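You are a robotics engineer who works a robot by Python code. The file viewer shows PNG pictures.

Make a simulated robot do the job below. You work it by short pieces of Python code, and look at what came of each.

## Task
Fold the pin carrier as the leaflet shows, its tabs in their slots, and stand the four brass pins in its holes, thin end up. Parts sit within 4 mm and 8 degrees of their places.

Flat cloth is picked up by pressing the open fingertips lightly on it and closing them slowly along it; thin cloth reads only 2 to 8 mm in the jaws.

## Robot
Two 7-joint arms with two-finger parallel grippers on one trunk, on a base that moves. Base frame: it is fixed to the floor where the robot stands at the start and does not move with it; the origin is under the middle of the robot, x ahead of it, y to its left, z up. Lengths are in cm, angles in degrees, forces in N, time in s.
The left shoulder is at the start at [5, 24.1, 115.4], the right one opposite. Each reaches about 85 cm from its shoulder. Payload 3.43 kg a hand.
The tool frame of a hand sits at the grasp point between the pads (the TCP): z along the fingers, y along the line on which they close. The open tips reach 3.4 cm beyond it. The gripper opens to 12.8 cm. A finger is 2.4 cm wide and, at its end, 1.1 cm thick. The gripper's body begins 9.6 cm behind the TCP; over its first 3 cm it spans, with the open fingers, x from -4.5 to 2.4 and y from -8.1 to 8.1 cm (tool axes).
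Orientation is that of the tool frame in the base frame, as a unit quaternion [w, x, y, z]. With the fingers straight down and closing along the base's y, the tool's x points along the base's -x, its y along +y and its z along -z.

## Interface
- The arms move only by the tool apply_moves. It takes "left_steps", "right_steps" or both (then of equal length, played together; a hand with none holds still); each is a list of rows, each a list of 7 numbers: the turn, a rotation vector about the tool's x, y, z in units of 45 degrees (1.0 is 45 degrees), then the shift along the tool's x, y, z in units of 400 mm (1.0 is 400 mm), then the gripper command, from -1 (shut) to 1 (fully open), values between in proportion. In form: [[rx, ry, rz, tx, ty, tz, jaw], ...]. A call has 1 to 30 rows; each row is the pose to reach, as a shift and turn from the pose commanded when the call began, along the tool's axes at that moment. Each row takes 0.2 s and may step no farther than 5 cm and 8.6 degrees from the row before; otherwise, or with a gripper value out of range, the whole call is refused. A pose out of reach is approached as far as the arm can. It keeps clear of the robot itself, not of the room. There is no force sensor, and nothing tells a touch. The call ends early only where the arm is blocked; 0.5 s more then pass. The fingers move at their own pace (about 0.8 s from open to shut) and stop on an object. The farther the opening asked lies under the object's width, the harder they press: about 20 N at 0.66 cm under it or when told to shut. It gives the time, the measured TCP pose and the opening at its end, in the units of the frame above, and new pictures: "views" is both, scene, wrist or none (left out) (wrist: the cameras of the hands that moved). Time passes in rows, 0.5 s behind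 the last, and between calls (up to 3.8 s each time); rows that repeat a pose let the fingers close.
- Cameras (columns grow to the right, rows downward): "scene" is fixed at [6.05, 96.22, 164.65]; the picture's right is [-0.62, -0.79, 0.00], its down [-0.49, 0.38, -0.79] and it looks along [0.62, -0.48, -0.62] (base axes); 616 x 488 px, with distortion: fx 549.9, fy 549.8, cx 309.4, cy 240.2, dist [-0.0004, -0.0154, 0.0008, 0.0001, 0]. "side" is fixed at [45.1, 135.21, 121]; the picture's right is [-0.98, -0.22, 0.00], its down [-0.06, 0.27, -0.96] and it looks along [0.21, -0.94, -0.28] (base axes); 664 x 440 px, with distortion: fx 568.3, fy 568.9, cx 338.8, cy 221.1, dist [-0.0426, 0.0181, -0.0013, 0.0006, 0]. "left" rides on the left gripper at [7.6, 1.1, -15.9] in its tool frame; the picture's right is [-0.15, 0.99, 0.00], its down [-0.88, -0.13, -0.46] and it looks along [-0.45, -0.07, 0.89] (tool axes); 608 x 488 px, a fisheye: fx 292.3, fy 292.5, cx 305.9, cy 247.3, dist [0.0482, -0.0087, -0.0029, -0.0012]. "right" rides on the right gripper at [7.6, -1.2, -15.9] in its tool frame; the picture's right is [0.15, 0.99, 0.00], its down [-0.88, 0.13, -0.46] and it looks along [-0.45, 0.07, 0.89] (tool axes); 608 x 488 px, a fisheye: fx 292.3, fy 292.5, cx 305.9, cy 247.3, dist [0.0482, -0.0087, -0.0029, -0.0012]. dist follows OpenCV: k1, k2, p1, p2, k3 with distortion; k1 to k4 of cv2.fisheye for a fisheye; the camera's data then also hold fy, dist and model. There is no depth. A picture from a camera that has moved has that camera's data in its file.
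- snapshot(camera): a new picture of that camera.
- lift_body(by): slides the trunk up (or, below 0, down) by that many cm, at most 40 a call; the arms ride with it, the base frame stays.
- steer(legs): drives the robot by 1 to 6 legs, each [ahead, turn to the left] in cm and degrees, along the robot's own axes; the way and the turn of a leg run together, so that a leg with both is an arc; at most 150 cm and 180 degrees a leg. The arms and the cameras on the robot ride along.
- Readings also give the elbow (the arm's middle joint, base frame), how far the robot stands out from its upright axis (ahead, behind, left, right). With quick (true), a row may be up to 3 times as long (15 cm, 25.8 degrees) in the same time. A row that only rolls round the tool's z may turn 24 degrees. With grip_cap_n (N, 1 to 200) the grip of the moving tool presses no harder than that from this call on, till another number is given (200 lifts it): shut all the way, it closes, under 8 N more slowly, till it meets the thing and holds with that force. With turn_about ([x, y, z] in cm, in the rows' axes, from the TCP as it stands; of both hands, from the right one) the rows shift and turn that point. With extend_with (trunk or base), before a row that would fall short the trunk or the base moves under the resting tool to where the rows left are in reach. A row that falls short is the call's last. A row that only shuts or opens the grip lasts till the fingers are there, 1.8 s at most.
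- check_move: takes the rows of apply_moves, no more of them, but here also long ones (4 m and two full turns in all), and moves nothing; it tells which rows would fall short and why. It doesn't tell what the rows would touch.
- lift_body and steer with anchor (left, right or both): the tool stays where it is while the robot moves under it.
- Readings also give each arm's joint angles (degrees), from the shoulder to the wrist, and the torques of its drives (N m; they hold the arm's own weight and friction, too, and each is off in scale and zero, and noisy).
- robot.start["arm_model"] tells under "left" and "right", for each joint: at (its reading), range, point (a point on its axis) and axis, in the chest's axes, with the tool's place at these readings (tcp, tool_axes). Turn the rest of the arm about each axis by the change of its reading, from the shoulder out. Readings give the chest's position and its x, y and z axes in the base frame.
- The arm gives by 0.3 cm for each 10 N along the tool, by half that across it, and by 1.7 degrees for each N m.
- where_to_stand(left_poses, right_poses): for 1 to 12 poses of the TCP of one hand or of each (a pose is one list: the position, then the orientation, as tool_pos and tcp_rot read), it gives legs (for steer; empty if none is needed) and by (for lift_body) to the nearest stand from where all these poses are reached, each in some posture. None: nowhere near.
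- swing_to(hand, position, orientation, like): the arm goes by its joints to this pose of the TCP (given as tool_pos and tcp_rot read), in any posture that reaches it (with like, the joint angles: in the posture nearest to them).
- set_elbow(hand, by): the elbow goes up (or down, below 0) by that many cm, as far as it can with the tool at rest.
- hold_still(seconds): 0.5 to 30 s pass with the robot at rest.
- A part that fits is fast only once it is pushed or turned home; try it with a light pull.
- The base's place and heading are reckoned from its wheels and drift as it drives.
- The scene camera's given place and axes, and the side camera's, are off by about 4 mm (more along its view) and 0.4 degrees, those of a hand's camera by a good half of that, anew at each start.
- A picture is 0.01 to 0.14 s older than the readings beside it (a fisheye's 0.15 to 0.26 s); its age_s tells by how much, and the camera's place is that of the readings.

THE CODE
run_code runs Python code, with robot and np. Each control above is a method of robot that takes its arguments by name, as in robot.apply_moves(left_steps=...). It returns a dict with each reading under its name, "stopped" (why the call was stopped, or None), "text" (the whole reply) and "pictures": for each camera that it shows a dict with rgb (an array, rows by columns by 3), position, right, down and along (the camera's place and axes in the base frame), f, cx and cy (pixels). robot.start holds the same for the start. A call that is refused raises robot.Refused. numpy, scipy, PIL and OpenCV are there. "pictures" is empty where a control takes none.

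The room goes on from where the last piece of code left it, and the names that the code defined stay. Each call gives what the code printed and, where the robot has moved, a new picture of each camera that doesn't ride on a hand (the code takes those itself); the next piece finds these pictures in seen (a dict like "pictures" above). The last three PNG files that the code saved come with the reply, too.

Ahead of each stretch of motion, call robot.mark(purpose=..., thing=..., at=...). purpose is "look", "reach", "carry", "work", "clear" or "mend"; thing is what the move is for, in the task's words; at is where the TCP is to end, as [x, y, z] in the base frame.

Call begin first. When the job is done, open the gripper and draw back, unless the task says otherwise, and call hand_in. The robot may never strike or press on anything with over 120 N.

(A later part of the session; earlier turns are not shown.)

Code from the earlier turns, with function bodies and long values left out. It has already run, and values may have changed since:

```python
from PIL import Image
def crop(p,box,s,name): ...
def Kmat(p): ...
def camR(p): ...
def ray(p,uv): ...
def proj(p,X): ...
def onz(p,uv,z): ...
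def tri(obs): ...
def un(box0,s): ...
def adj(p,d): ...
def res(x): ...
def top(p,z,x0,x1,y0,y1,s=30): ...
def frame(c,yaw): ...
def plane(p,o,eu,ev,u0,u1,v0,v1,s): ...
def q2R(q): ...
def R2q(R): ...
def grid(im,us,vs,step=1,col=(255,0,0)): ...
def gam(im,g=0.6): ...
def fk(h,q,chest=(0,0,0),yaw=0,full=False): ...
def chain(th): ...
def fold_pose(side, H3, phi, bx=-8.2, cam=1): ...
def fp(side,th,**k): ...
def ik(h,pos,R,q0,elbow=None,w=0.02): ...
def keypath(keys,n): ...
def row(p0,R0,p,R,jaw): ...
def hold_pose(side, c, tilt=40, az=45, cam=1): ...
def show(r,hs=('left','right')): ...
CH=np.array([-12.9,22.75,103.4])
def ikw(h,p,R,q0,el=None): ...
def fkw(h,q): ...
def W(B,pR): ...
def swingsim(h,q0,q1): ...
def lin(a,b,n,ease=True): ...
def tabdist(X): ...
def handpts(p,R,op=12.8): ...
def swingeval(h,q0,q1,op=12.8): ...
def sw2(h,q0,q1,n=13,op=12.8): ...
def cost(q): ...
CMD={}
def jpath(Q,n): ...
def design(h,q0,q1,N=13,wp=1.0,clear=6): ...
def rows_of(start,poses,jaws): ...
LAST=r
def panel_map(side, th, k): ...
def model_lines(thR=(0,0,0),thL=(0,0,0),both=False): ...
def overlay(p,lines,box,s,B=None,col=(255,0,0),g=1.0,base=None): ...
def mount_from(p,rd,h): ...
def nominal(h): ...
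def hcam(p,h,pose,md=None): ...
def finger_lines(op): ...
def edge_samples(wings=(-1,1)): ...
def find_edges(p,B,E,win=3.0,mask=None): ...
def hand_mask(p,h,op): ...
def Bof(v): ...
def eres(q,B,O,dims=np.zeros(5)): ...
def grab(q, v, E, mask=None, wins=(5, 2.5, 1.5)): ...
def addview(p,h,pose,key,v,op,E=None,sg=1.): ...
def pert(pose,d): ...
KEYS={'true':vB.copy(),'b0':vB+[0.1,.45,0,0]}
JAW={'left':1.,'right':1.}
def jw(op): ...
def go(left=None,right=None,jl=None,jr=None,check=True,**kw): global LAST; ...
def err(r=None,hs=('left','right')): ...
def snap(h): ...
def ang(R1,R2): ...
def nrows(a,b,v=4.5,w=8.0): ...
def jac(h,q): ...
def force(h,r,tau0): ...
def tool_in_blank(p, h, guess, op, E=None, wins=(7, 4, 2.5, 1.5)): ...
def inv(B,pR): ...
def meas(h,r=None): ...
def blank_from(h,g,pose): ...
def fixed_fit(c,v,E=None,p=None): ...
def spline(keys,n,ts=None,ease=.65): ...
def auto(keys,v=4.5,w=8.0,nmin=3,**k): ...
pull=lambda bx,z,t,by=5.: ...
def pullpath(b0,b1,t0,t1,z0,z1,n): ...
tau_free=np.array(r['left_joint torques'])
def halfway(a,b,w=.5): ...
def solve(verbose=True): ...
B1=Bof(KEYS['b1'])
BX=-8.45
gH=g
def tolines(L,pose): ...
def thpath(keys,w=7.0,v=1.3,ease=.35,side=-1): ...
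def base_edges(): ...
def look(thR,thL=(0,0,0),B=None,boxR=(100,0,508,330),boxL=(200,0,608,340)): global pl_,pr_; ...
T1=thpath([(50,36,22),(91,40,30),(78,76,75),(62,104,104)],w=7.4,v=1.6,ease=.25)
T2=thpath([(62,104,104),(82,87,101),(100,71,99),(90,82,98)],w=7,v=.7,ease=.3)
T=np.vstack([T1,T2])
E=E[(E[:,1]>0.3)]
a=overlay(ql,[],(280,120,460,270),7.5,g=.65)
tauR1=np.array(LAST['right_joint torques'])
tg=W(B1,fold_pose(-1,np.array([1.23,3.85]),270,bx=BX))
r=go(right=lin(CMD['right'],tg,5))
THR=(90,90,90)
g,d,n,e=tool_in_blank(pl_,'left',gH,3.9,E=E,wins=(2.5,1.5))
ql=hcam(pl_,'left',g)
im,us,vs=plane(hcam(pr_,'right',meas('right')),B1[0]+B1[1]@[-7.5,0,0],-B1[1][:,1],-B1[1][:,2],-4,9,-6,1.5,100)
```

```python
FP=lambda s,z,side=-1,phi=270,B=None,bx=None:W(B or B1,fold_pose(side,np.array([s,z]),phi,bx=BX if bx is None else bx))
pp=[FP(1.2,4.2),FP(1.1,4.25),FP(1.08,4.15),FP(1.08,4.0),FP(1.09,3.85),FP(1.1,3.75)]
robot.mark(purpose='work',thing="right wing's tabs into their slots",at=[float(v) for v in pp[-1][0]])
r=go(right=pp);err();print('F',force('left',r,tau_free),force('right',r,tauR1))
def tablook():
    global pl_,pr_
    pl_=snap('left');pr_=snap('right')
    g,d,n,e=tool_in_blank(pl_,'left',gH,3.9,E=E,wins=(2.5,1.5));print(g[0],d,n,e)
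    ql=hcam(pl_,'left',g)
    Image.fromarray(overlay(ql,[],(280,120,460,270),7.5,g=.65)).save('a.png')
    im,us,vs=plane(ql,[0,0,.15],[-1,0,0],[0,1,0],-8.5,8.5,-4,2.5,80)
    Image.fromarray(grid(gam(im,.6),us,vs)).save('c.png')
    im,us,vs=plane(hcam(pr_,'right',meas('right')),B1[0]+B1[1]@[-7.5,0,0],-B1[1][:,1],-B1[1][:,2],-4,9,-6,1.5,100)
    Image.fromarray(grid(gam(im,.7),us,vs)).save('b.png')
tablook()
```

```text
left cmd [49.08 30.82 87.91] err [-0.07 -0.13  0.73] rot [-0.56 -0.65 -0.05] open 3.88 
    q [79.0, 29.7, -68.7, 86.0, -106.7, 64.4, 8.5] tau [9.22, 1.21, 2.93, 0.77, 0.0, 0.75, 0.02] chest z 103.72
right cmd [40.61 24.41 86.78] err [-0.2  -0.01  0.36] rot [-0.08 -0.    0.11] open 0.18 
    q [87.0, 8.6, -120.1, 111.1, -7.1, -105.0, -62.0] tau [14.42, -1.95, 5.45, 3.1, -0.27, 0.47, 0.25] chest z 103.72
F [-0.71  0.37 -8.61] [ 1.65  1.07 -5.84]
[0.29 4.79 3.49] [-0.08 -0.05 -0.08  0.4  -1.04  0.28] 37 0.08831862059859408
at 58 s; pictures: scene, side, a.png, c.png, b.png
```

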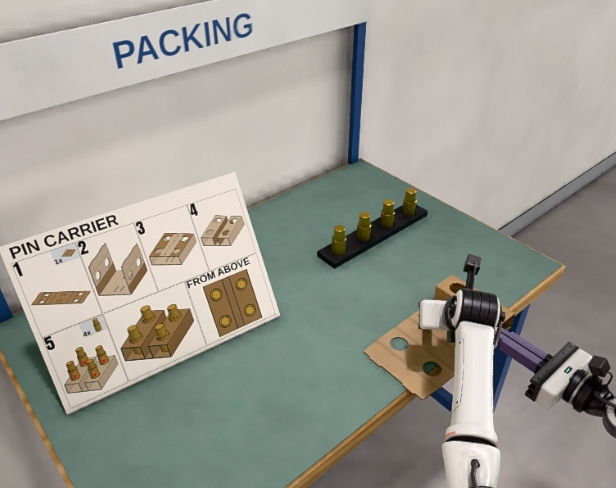

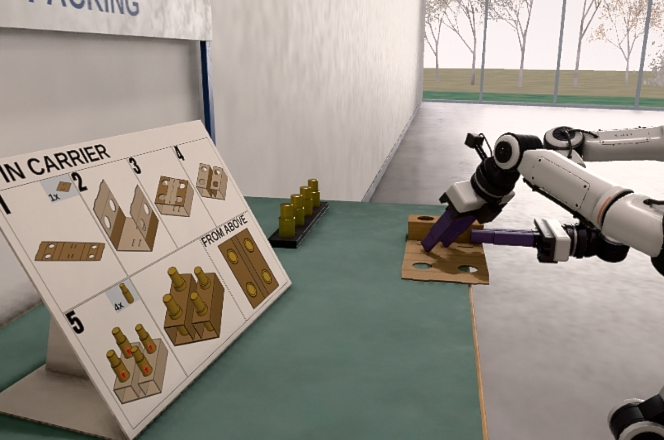

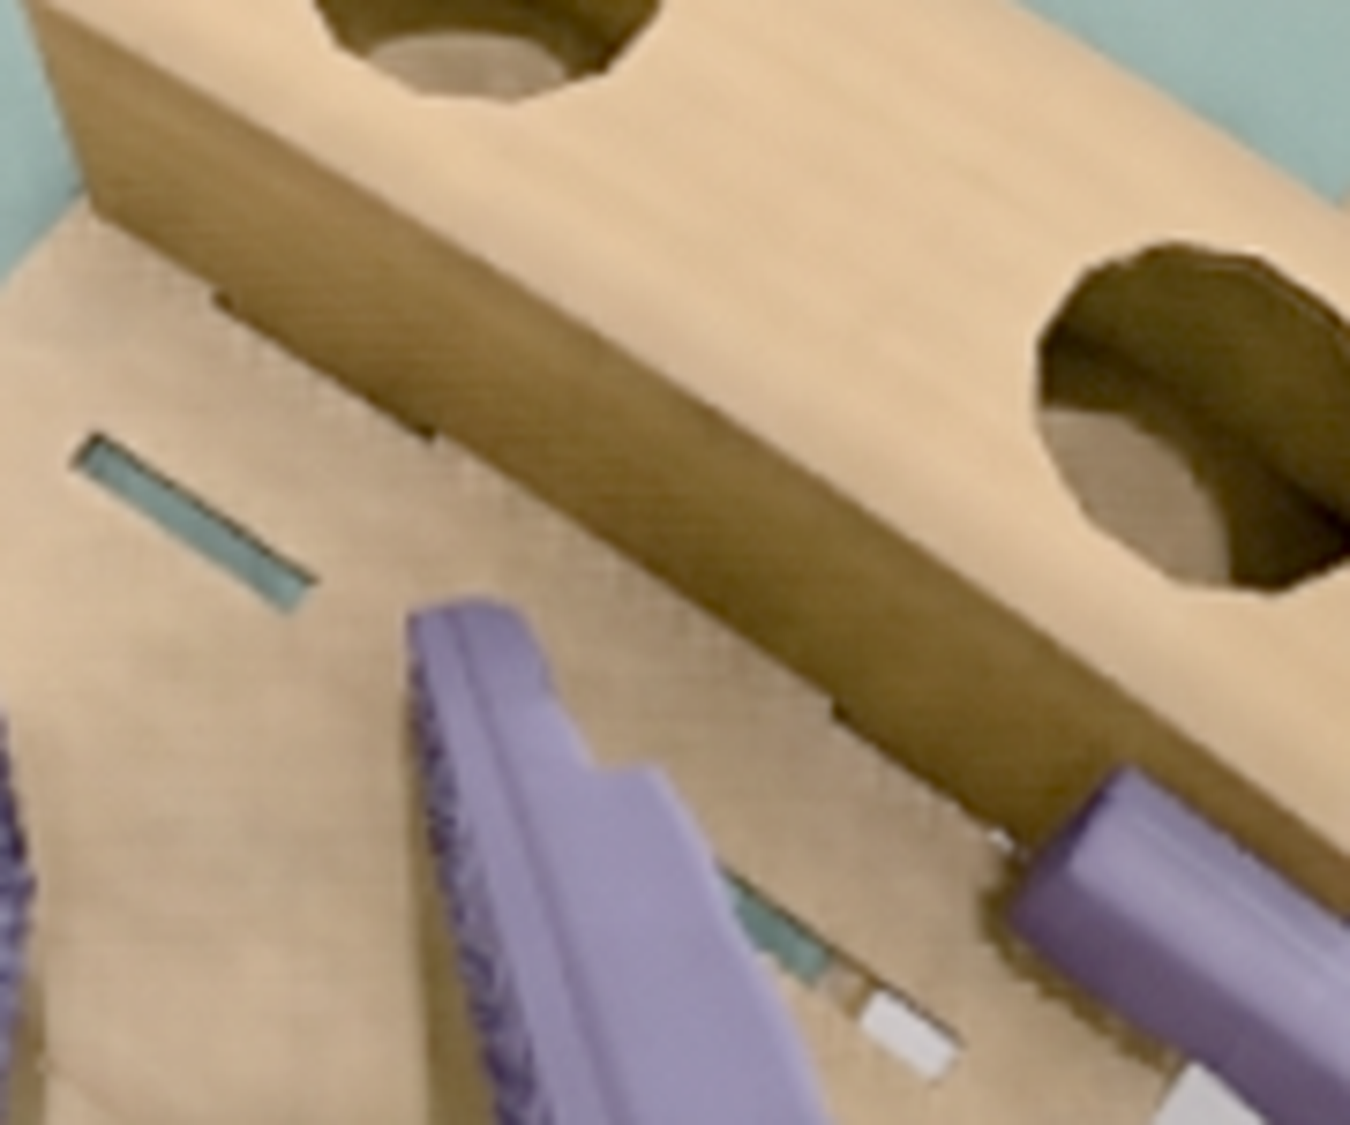

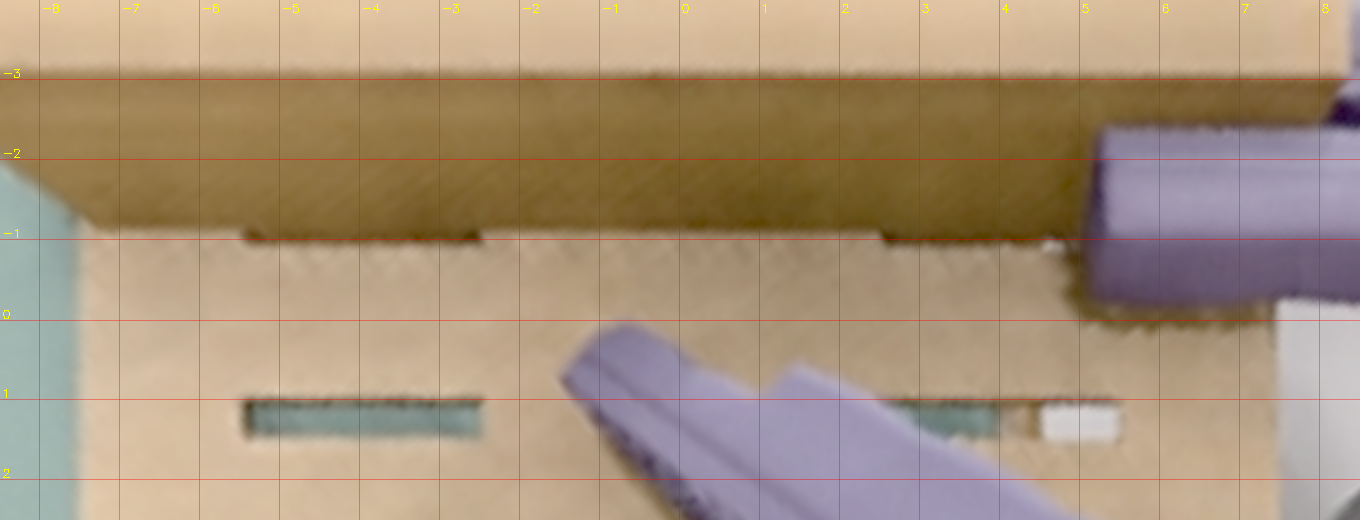

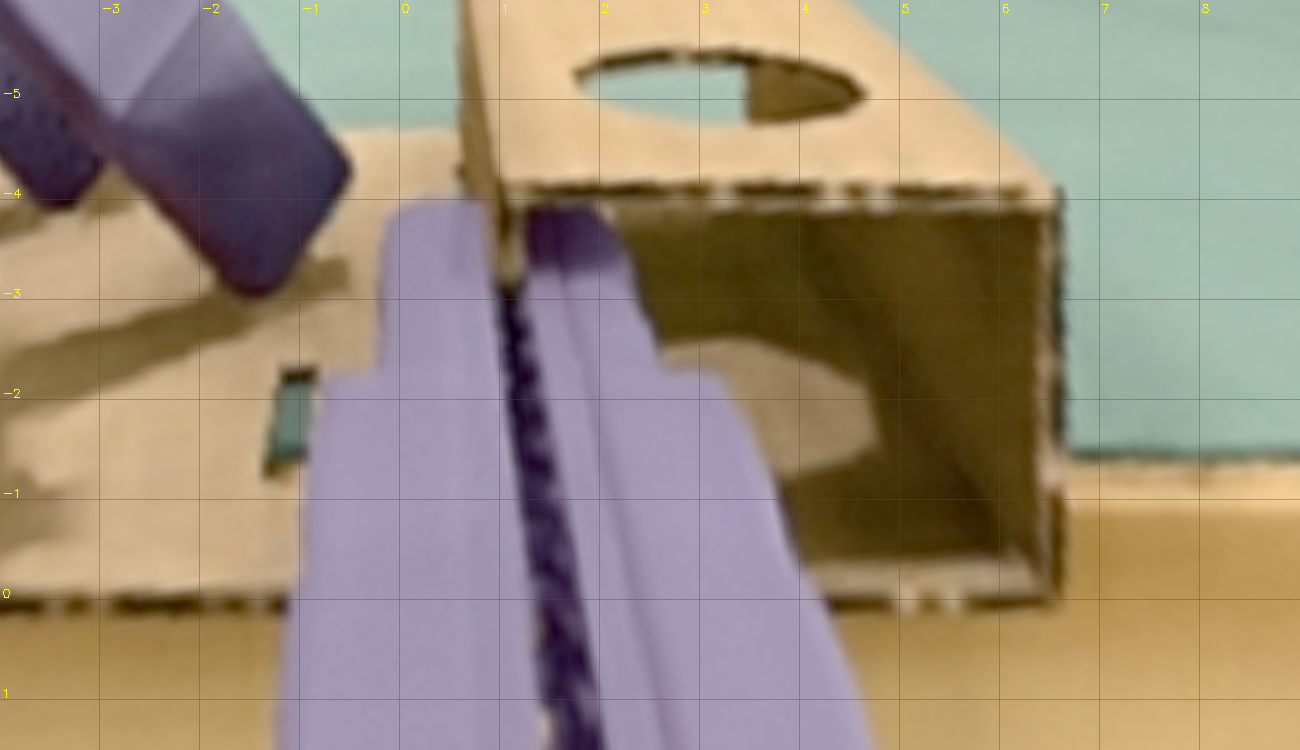

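```python
pp=[FP(1.12,4.0),FP(1.15,4.05),FP(1.15,4.05)]
robot.mark(purpose='clear',thing="pin carrier's right end flap",at=[float(v) for v in FP(1.15,4.05,bx=-14)[0]])
r=go(right=pp,jr=[-1,jw(1.3),jw(1.3)]);err();print('F',force('left',r,tau_free),force('right',r,tauR1))
tablook()
```

```text
left cmd [49.08 30.82 87.91] err [-0.07 -0.13  0.73] rot [-0.56 -0.65 -0.05] open 3.88 
    q [79.0, 29.7, -68.6, 86.0, -106.7, 64.5, 8.5] tau [9.37, 1.28, 2.9, 0.66, -0.04, 0.75, 0.03] chest z 103.7
right cmd [40.61 24.36 87.08] err [ 0.07 -0.09 -0.08] rot [-0.08 -0.08  0.11] open 1.31 
    q [87.1, 8.7, -120.3, 111.2, -7.3, -104.9, -61.9] tau [17.83, 0.61, 7.02, 3.24, -1.34, -0.34, 0.16] chest z 103.7
F [-0.54  0.5  -8.6 ] [ 1.08 -0.28  0.05]
[0.3  4.8  3.51] [-0.08 -0.04 -0.07  0.34 -0.94  0.27] 37 0.0960957839763331
at 58 s; pictures: scene, side, a.png, c.png, b.png
```

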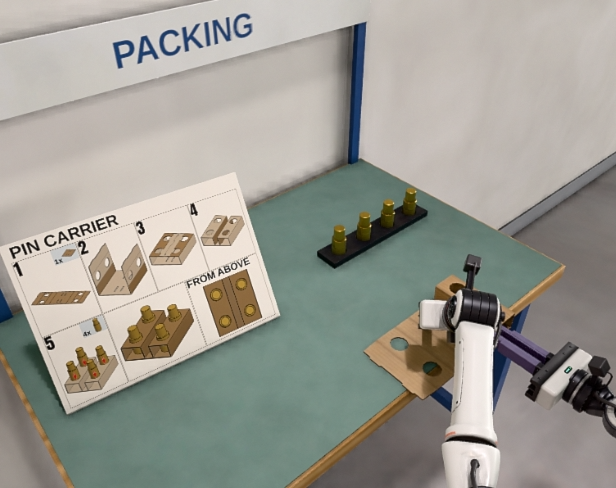

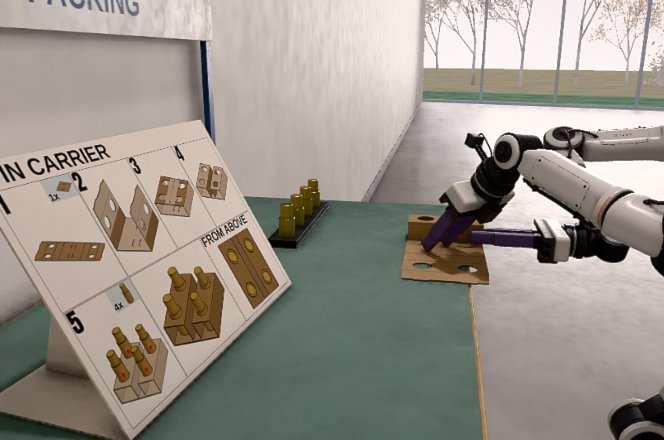

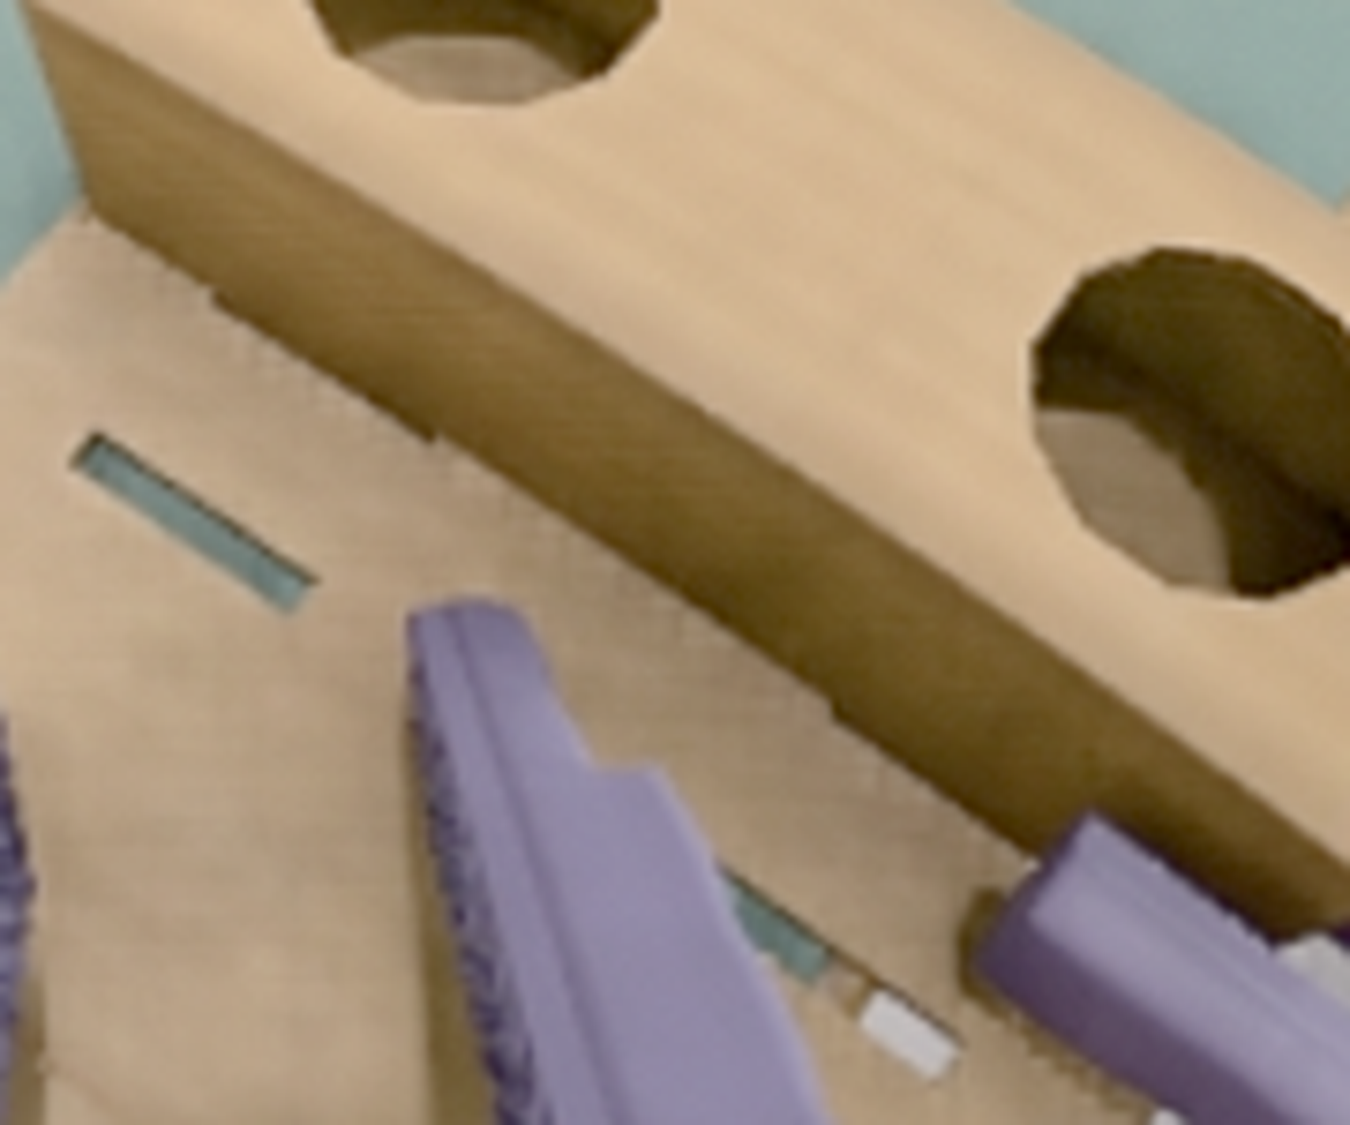

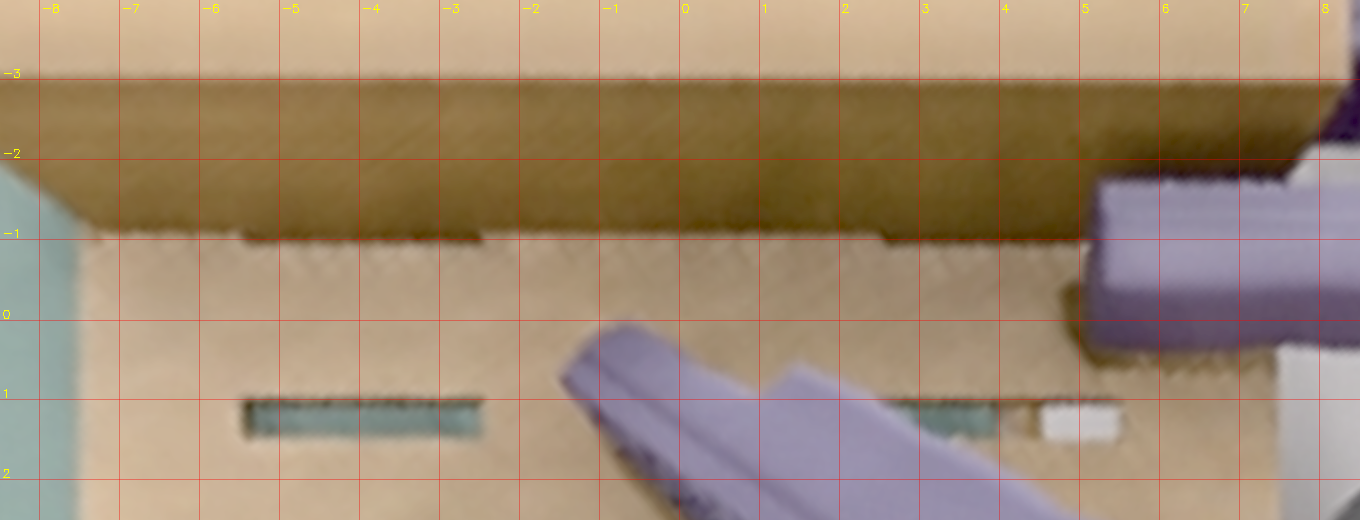

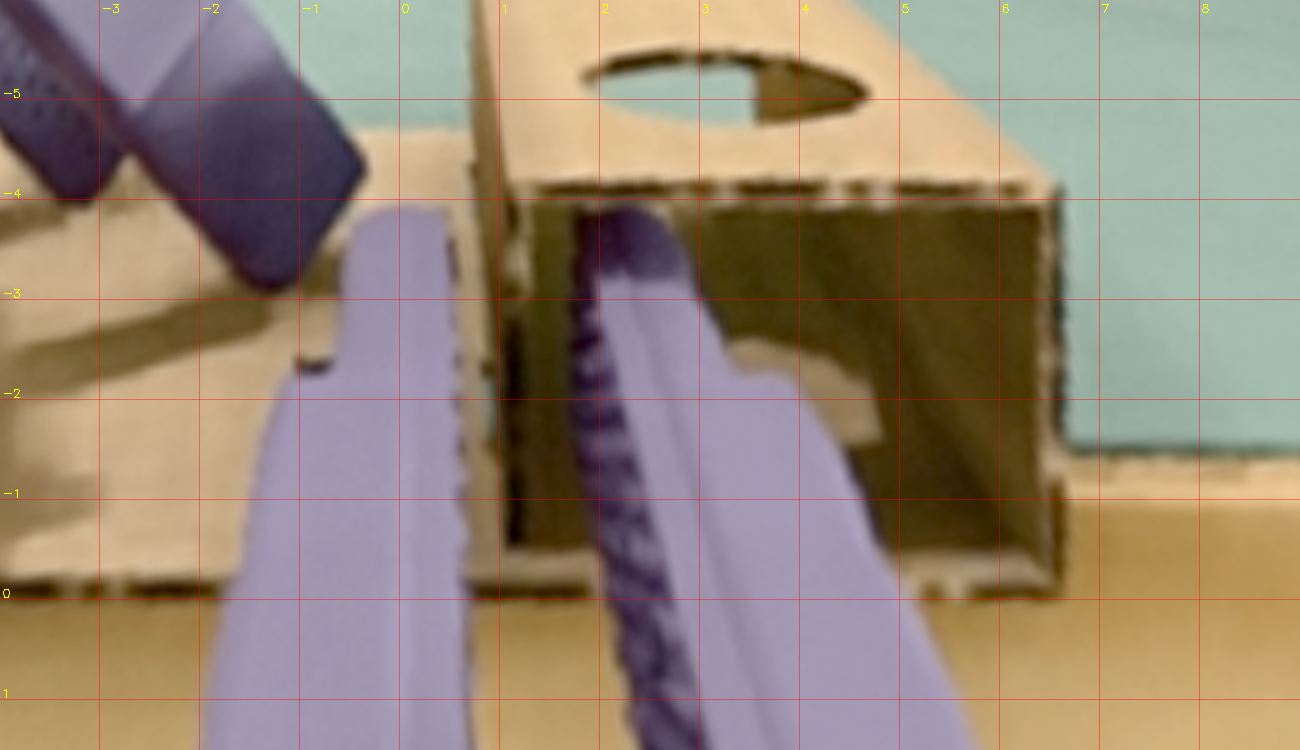

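```python
CH[2]=103.7
TH=0.22
def carrier_dist(X):
    b=(np.atleast_2d(X)-B1[0])@B1[1]
    def box(c,h): return np.linalg.norm(np.maximum(np.abs(b-c)-h,0),axis=1)
    return np.minimum(box([0,6.8,0],[7.5,13.4,.15]),box([0,-3.9,2],[7.5,2.8,2.1]))
def fingerpts(p,R,op): return p+np.array([[x,s*y,z] for x in(-1.2,1.2) for s in(-1,1) for y in(op/2,op/2+1.2) for z in(3.4,0,-4,-8)])@R.T
def clear_of(p,R,op):
    X=np.vstack([handpts(p,R,op),fingerpts(p,R,op)]);return min(tabdist(X).min(),carrier_dist(X).min())
preL=W(B1,fp(1,(0,0,0),bx=-14.0))
qLe,e=ikw('left',*preL,[10,40,-50,136,-48,-62,165],np.array([3,44,-23]));print(qLe,e)
lift=(CMD['left'][0]+[-3,3,5],CMD['left'][1]);qLl,e=ikw('left',*lift,LAST['left_joint angles'])
Q=design('left',qLl,qLe,N=9,clear=7)
for q in Q:
    p,R,pts=fkw('left',q);print(q.round(0),p.round(1),R[:,2].round(2),(pts[3]-CH).round(0),round(clear_of(p,R,3),1))
for i in range(0,5):
  for j in(6,7,8):
    cl=min(clear_of(*fkw('left',Q[i]*(1-t)+Q[j]*t)[:2],3.9) for t in np.linspace(0,1,15));print(i,j,np.round(sw2('left',Q[i],Q[j],op=3.9)[:4],1),round(cl,1))
HC2=[0,-3.9]
hovR=W(B1,hold_pose(-1,HC2+[4.1+1.5]))
back=FP(1.15,4.1,bx=-13)
upR=(W(B1,hold_pose(-1,[-9.5,-4,6.5]))[0],halfway(back,hovR,.35)[1])
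pathR=auto([CMD['right'],back,upR,hovR],v=3,w=7.8);print(len(pathR),[round(float(clear_of(p,R,1.3)),1) for p,R in pathR])
print(robot.check_move(right_steps=rows_of(CMD['right'],pathR[:30],0))['text'])
```

```text
[  1.59  36.88 -41.05 133.93 -49.69 -57.63 160.2 ] 0.003163554738162093
[  82.   36.  -66.   94. -102.   70.   10.] [46.1 33.8 92.9] [ 0.48 -0.43 -0.77] [29. 42. -3.] 4.3
[ 74.  46. -56. 104. -97.  58.  26.] [43.7 34.4 97.2] [ 0.54 -0.63 -0.56] [25. 47. -5.] 8.2
[ 61.  53. -47. 111. -88.  43.  46.] [41.1 35.1 99.4] [ 0.55 -0.78 -0.32] [20. 49. -8.] 10.3
[ 46.  58. -41. 117. -78.  26.  67.] [38.7 35.8 98.9] [ 0.57 -0.82 -0.1 ] [ 16.  51. -11.] 8.8
[ 31.  61. -39. 122. -76.   7.  84.] [37.3 36.9 96.6] [ 0.66 -0.75  0.08] [ 12.  51. -13.] 8.9
[ 18.  60. -39. 127. -74. -13.  99.] [35.6 38.3 94.3] [ 0.77 -0.6   0.22] [  9.  51. -16.] 8.2
[  7.  54. -41. 132. -72. -32. 115.] [33.6 39.9 91.9] [ 0.89 -0.36  0.28] [  6.  49. -19.] 6.8
[ -1.  44. -43. 136. -62. -49. 137.] [31.9 41.5 88.2] [ 0.98 -0.09  0.16] [  4.  45. -23.] 4.9
[  2.  37. -41. 134. -50. -58. 160.] [34.  43.2 85.1] [1.   0.05 0.  ] [  5.  42. -26.] 3.4
0 6 [10.6  1.7  1.2 28.1] 0.0
0 7 [15.5  0.   1.3 40.3] 0.0
0 8 [16.9  0.   2.6 48. ] 0.0
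1 6 [ 7.7  0.   6.4 21.5] 3.2
1 7 [11.6  0.   7.  32.2] 2.8
1 8 [12.3  0.   4.1 39.1] 1.5
2 6 [ 4.6  0.   8.3 15.8] 6.7
2 7 [ 7.3  0.   7.2 24.3] 4.7
2 8 [ 7.2  0.   4.  29.8] 1.4
3 6 [ 2.3  0.   8.3 11.1] 6.7
3 7 [ 3.8  0.   7.  17.7] 4.5
3 8 [ 3.2  0.   4.1 21.9] 1.5
4 6 [1.  0.  8.3 7.1] 6.7
4 7 [ 1.8  0.   7.  12.5] 4.4
4 8 [ 1.1  0.   4.2 16. ] 1.6
17 [0.0, 1.0, 2.1, 1.9, 1.5, 2.0, 3.4, 3.4, 3.1, 2.9, 2.7, 2.5, 2.2, 2.0, 1.8, 1.6, 1.5]
every row is in reach
at 58 s; pictures: scene, side
```

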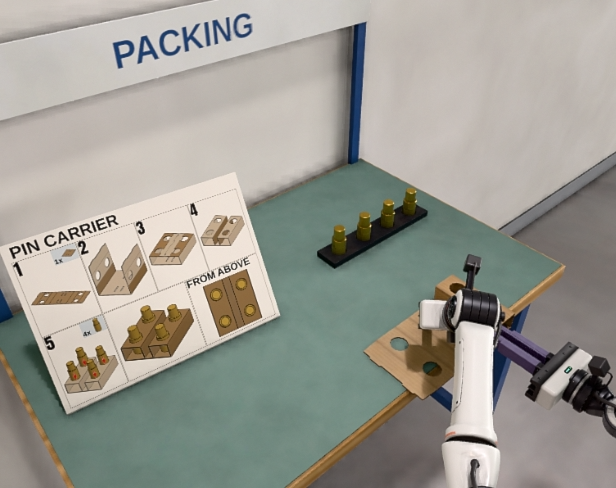

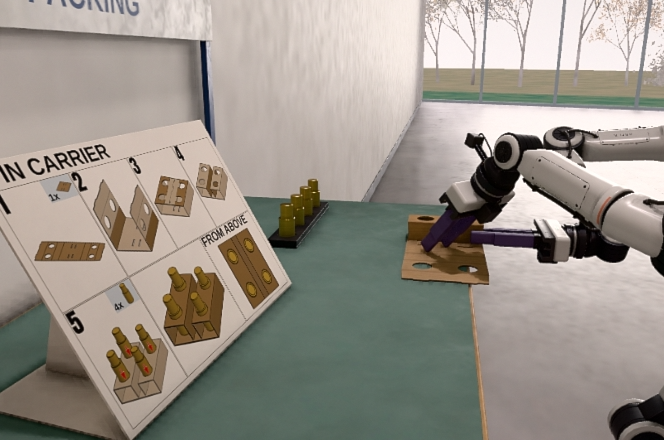

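```python
p2,R2,_=fkw('left',Q[2]);mid=(p2+[0,3,0],R2)
pathL=auto([CMD['left'],(CMD['left'][0]+[-.1,0,1.6],CMD['left'][1]),(lift[0]+[0,.5,0],halfway(lift,mid,.3)[1]),mid],v=3,w=7.5,nmin=11)
print(len(pathL),[round(float(clear_of(p,R,3.9)),1) for p,R in pathL])
robot.mark(purpose='reach',thing="top of the finished tube, and the left end flap",at=[float(v) for v in hovR[0]])
r=go(left=pathL,right=pathR,jl=np.r_[JAW['left'],JAW['left'],JAW['left'],np.linspace(JAW['left'],jw(2.6),4)[1:]],jr=np.r_[[JAW['right']]*6,np.linspace(JAW['right'],jw(2.4),4)[1:]]);err()
tauR_free=np.array(r['right_joint torques'])
PR9=snap('right');PL9=snap('left');C9=dict(CMD);M9={h:meas(h) for h in CMD}
Image.fromarray(overlay(hcam(PR9,'right',halfway(C9['right'],M9['right'])),model_lines((90,90,90),both=True),(60,20,480,340),3,B1)).save('c.png')
q0=LAST['left_joint angles']
for j in(6,7):
    cl=min(clear_of(*fkw('left',np.array(q0)*(1-t)+Q[j]*t)[:2],2.6) for t in np.linspace(0,1,15));print(j,np.round(sw2('left',q0,Q[j],op=2.6)[:4],1),round(cl,1))
```

```text
13 [0.7, 1.7, 2.5, 3.1, 3.9, 4.8, 5.8, 6.7, 7.6, 8.4, 9.1, 9.6, 9.9]
left cmd [41.08 38.1  99.38] err [ 0.03 -0.01 -0.02] rot [ 0.02  0.11 -0.16] open 2.57 
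    q [59.7, 57.1, -45.7, 109.0, -79.7, 42.9, 38.6] tau [9.71, 3.24, 6.84, 1.52, 0.15, -1.03, 0.02] chest z 104.01
right cmd [48.35 21.12 94.06] err [-0.09  0.04  0.02] rot [-0.06 -0.23 -0.01] open 2.4 
    q [114.3, 30.2, -110.6, 87.6, 104.3, -43.9, -169.4] tau [20.59, -1.18, 8.97, 0.5, -0.11, 0.53, 0.06] chest z 104.01
6 [ 4.8  0.   8.5 14.9] 6.7
7 [ 7.5  0.   7.3 22.7] 4.9
at 62 s; pictures: scene, side, c.png
```

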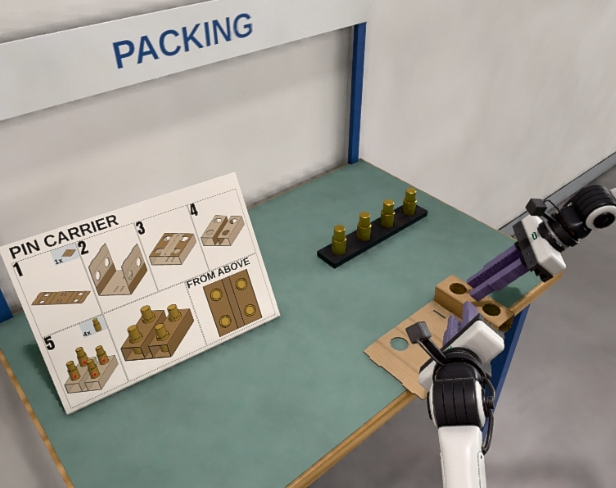

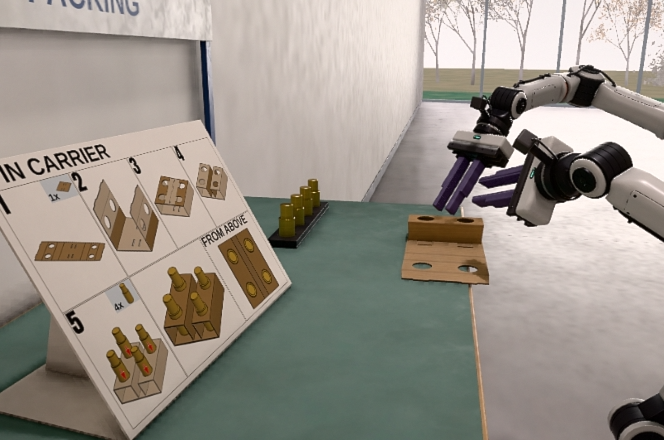

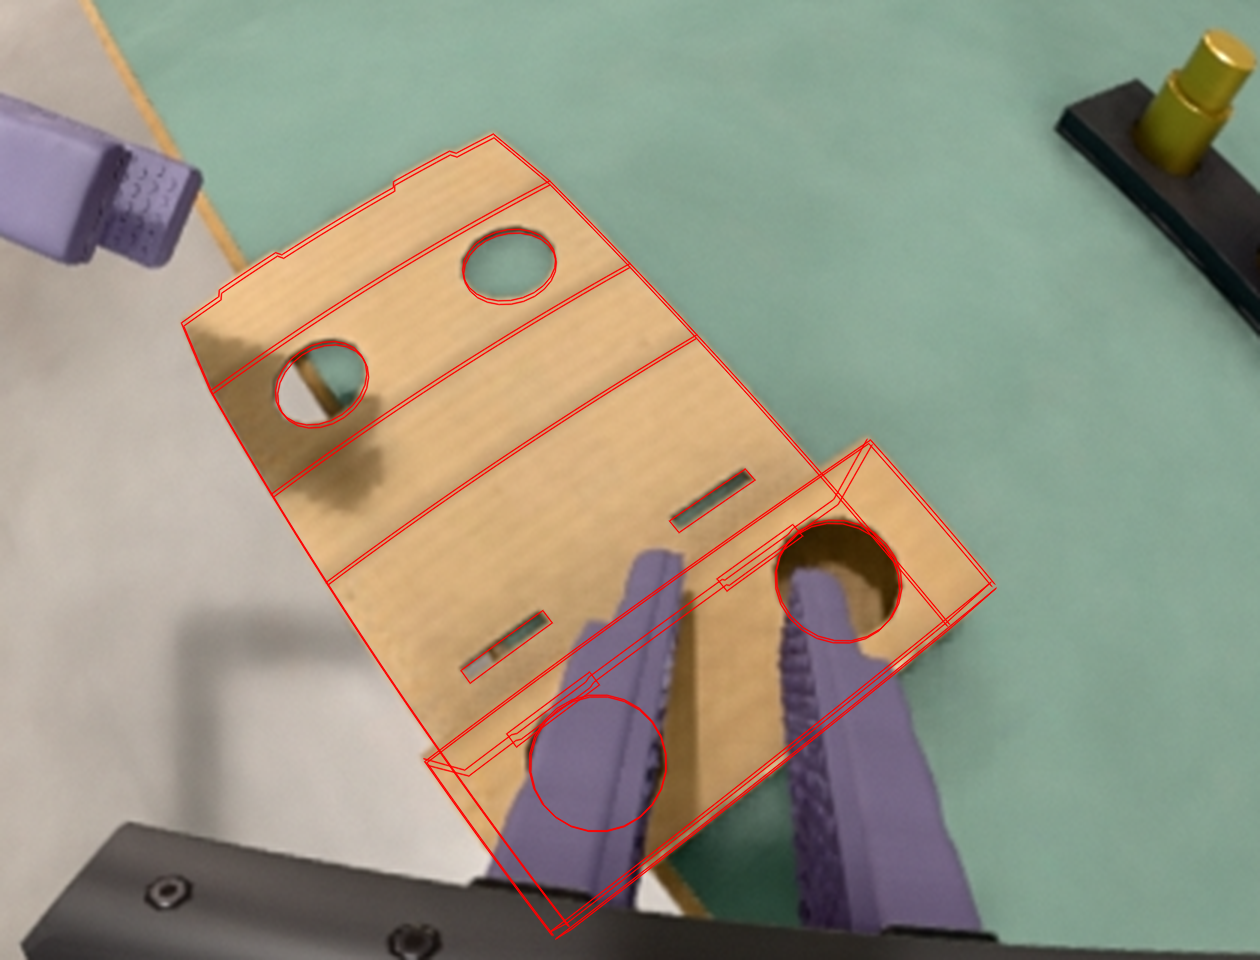

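```python
for j in (7,6):
    p,R,_=fkw('left',Q[j]);p=p+[.8,0,.8]
    try:
        robot.mark(purpose='reach',thing="pin carrier's left end flap",at=[float(v) for v in p])
        r=robot.swing_to(hand='left',position=[float(v) for v in p],orientation=R2q(R),like=[float(v) for v in Q[j]]);CMD['left']=(p,R);LAST=r;err();break
    except robot.Refused as e: print('refused',e)
PL10=snap('left');M10=meas('left');C10=CMD['left']
EL=edge_samples(wings=(1,));EL=EL[EL[:,1]>0.5]
g,d,n,e=tool_in_blank(PR9,'right',inv(B1,halfway(C9['right'],M9['right'])),2.4,E=EL,wins=(3,2.5,1.5));print(g[0],d,n,e)
print(blank_from('right',g,halfway(C9['right'],M9['right'])),KEYS['b1'])
im,us,vs=plane(hcam(PR9,'right',g),[0,0,-.15],[0,-1,0],[-1,0,0],-28,0,0,10,45)
Image.fromarray(grid(im,us,vs)).save('a.png')
Image.fromarray(overlay(hcam(PL10,'left',M10),model_lines((90,90,90),both=True),(0,0,608,488),2,B1)).save('c.png')
KL=[(0,0,0),(15,30,18),(50,36,22),(90,40,32),(78,72,82),(62,104,104),(82,87,101),(98,73,99),(90,82,98)]
poses=lin(CMD['left'],preL,4)+[W(B1,fp(1,t,bx=BX)) for t in keypath(KL,24)]
print(robot.check_move(left_steps=rows_of(CMD['left'],poses,0))['text'])
```

```text
refused it found no way there; nothing moved
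refused it found no way there; nothing moved
[-0.89 -4.84  8.89] [ 0.05 -0.07 -0.1   0.04  0.03  0.14] 78 0.09584667921615257
[48.95 26.02 85.18  2.91] [48.98 25.96 85.08  3.05]
left hand would fall short: row 3, 4, 5, 6, 7, 8, 9, 10, 21, 22, 23, 24, 25, 26, 27, 28 (row 3: joint 5 at its end (1 is at the shoulder); short by 2.8 cm and 24.0 degrees; another posture of the arm reaches the last pose; with extend_with the robot looks for a place from which the rows are in reach)
at 62 s; pictures: scene, side, a.png, c.png
```

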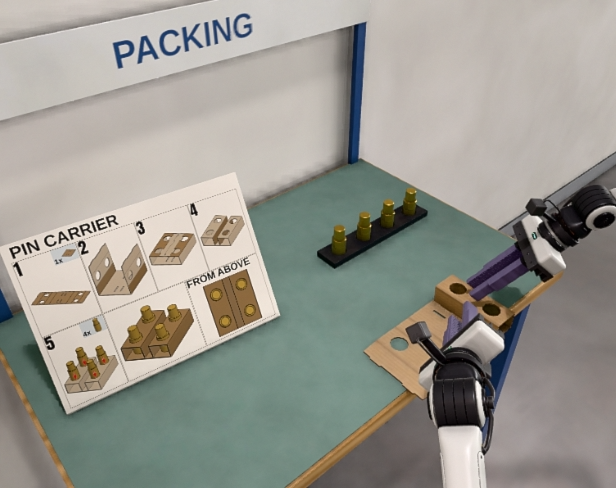

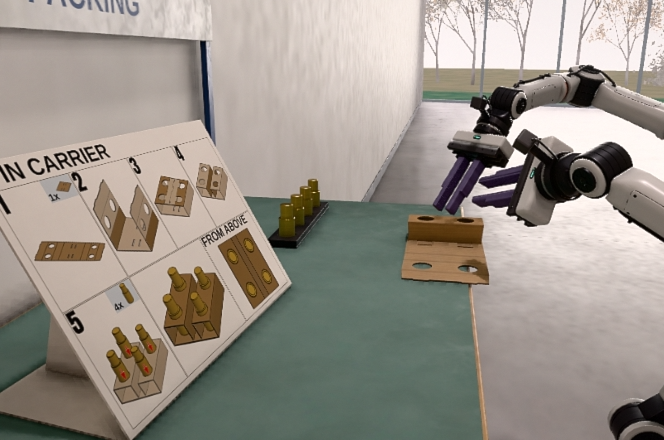

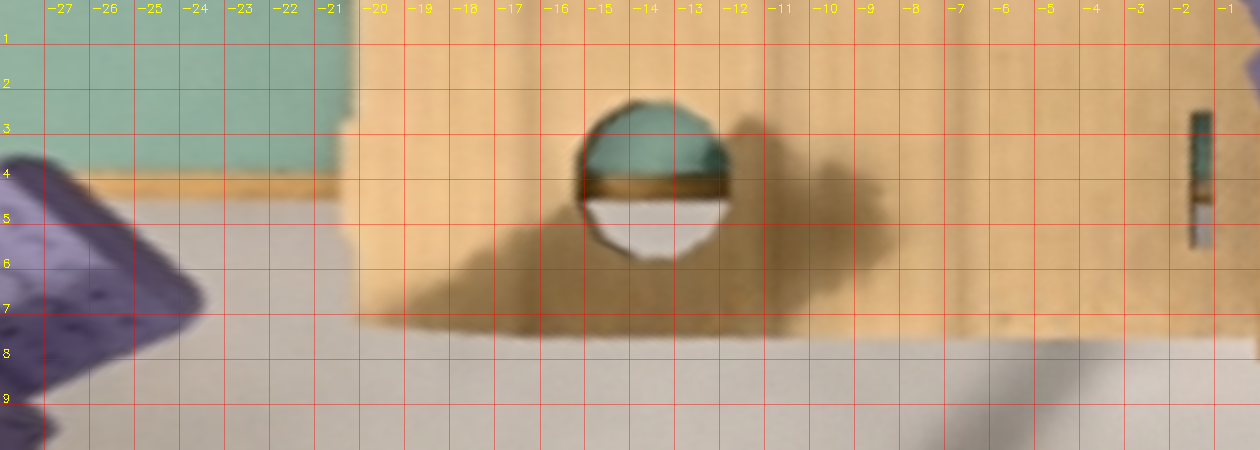

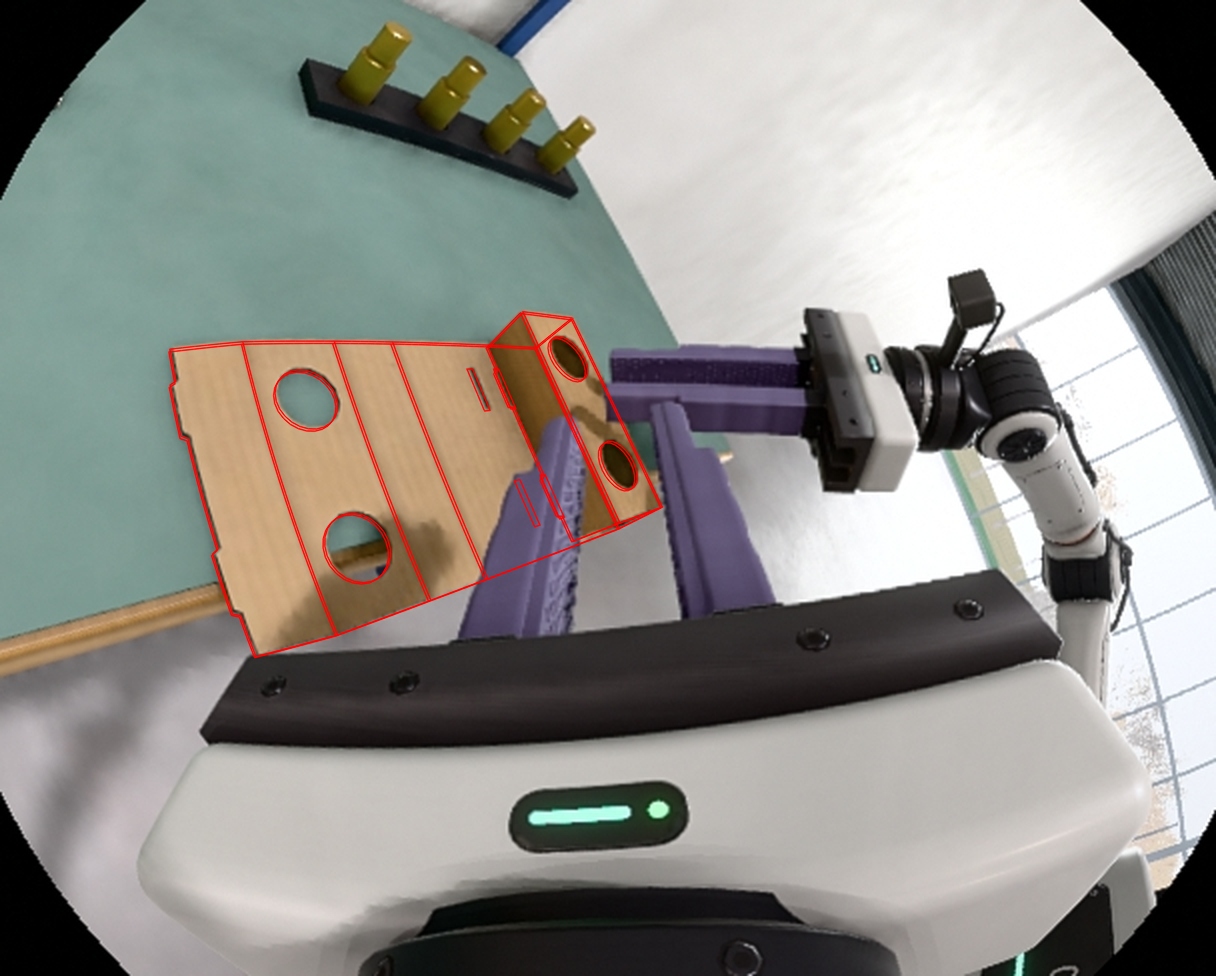

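```python
q0=np.array(LAST['left_joint angles']);cands=[]
for qq,d in ((Q[6],[1,3,4]),(Q[6],[2,5,7]),((Q[5]+Q[6])/2,[0,4,4]),((Q[5]+Q[6])/2,[0,6,6]),(Q[5],[-1,5,4])):
    p,R,pts=fkw('left',qq);p=p+d
    q,e=ikw('left',p,R,qq,pts[3]-CH+[3,3,7])
    cl=min(clear_of(*fkw('left',q0*(1-t)+q*t)[:2],2.6) for t in np.linspace(0,1,15));print(p,q.round(0),round(e,2),np.round(sw2('left',q0,q,op=2.6)[:4],1),round(cl,1))
    cands.append((p,R,q,e,cl))
for p,R,q,e,cl in cands:
    if e>.1 or cl<6 or q[5]>-15: continue
    try:
        robot.mark(purpose='reach',thing="pin carrier's left end flap",at=[float(v) for v in p])
        r=robot.swing_to(hand='left',position=[float(v) for v in p],orientation=R2q(R),like=[float(v) for v in q]);CMD['left']=(p,R);LAST=r;err();break
    except robot.Refused as e_: print('refused',e_)
poses=lin(CMD['left'],preL,4)+[W(B1,fp(1,t,bx=BX)) for t in keypath(KL,24)]
print(robot.check_move(left_steps=rows_of(CMD['left'],poses,0))['text'])
```

```text
[34.64 42.86 95.91] [ 18.  65. -45. 134. -64. -36. 121.] 0.0 [ 3.3  0.   9.9 12.2] 8.0
[35.64 44.86 98.91] [ 14.  67. -34. 135. -56. -30. 118.] 0.0 [ 3.2  0.  10.6 12.3] 9.0
[34.69 42.73 97.31] [ 20.  71. -42. 132. -72. -26. 120.] 0.0 [1.6 0.  9.8 9.2] 8.0
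[34.69 44.73 99.31] [ 11.  72. -28. 133. -72. -22. 123.] 0.0 [ 0.6  0.3 10.1  9.4] 8.8
[34.63 43.27 98.27] [ 20.  76. -38. 130. -88. -18. 127.] 0.0 [1.7 0.8 9.6 9.3] 8.5
refused it found no way there; nothing moved
refused it found no way there; nothing moved
refused it found no way there; nothing moved
refused it found no way there; nothing moved
refused it found no way there; nothing moved
left hand would fall short: row 3, 4, 5, 6, 7, 8, 9, 10, 21, 22, 23, 24, 25, 26, 27, 28 (row 3: joint 5 at its end (1 is at the shoulder); short by 2.8 cm and 24.0 degrees; another posture of the arm reaches the last pose; with extend_with the robot looks for a place from which the rows are in reach)
at 62 s; pictures: scene, side
```

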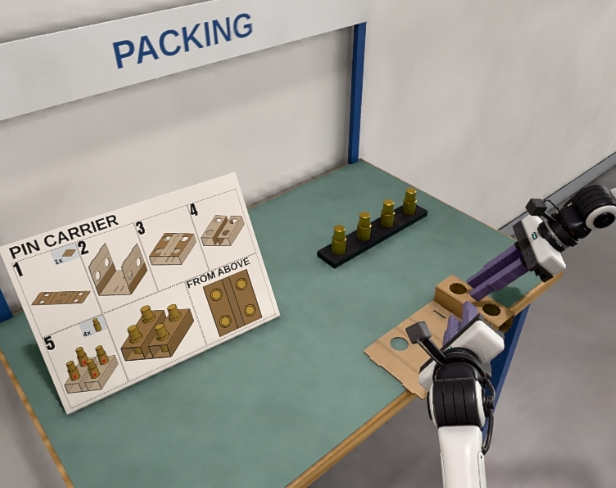

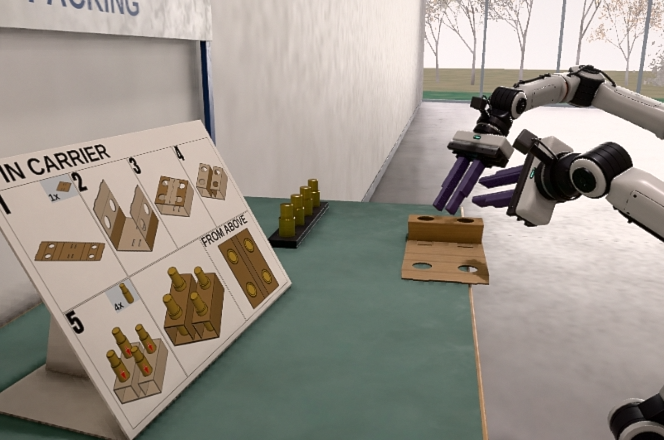

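```python
cands=[]
for q in ([30,72,-52,136,-55,-34,85],[36,74,-60,139,-50,-36,85],[42,74,-71,142,-49,-36,85],[36,74,-55,136,-45,-28,60]):
    q=np.array(q,float);p,R,pts=fkw('left',q)
    cl=min(clear_of(*fkw('left',q0*(1-t)+q*t)[:2],2.6) for t in np.linspace(0,1,15));print(p,q.round(0),np.round(sw2('left',q0,q,op=2.6)[:4],1),round(cl,1),R[:,2])
    cands.append((p,R,q,0,cl))
for p,R,q,e,cl in cands:
    if cl<6: continue
    try:
        robot.mark(purpose='reach',thing="pin carrier's left end flap",at=[float(v) for v in p])
        r=robot.swing_to(hand='left',position=[float(v) for v in p],orientation=R2q(R),like=[float(v) for v in q]);CMD['left']=(p,R);LAST=r;err();break
    except robot.Refused as e_: print('refused',e_)
poses=lin(CMD['left'],preL,4)+[W(B1,fp(1,t,bx=BX)) for t in keypath(KL,24)]
print(robot.check_move(left_steps=rows_of(CMD['left'],poses,0))['text'])
```

```text
[34.94 42.85 98.12] [ 30.  72. -52. 136. -55. -34.  85.] [ 3.6  0.  10.6 11.7] 8.9 [ 0.88 -0.42  0.24]
[33.71 41.78 96.87] [ 36.  74. -60. 139. -50. -36.  85.] [ 4.5  0.  10.6 13.3] 9.1 [ 0.88 -0.43  0.18]
[31.15 38.68 94.17] [ 42.  74. -71. 142. -49. -36.  85.] [ 5.1  0.  10.6 15.6] 8.9 [ 0.86 -0.51  0.1 ]
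[35.15 41.88 97.36] [ 36.  74. -55. 136. -45. -28.  60.] [ 4.2  0.  10.6 11.9] 9.4 [ 0.86 -0.48  0.14]
refused it found no way there; nothing moved
refused it found no way there; nothing moved
left cmd [31.15 38.68 94.17] err [-0.14  0.01  0.02] rot [0.03 0.06 0.04] open 2.57 
    q [36.4, 73.3, -65.8, 141.7, -49.1, -35.1, 83.6] tau [4.93, 5.24, 5.22, 3.46, -0.87, -0.32, 0.09] chest z 103.96
right cmd [48.35 21.12 94.06] err [-0.1   0.03 -0.02] rot [-0.06 -0.23 -0.01] open 2.4 
    q [114.2, 30.2, -110.7, 87.7, 104.1, -43.7, -169.2] tau [21.63, -0.75, 8.28, 0.31, -0.27, 0.63, 0.15] chest z 103.96
every row is in reach
at 65 s; pictures: scene, side
```

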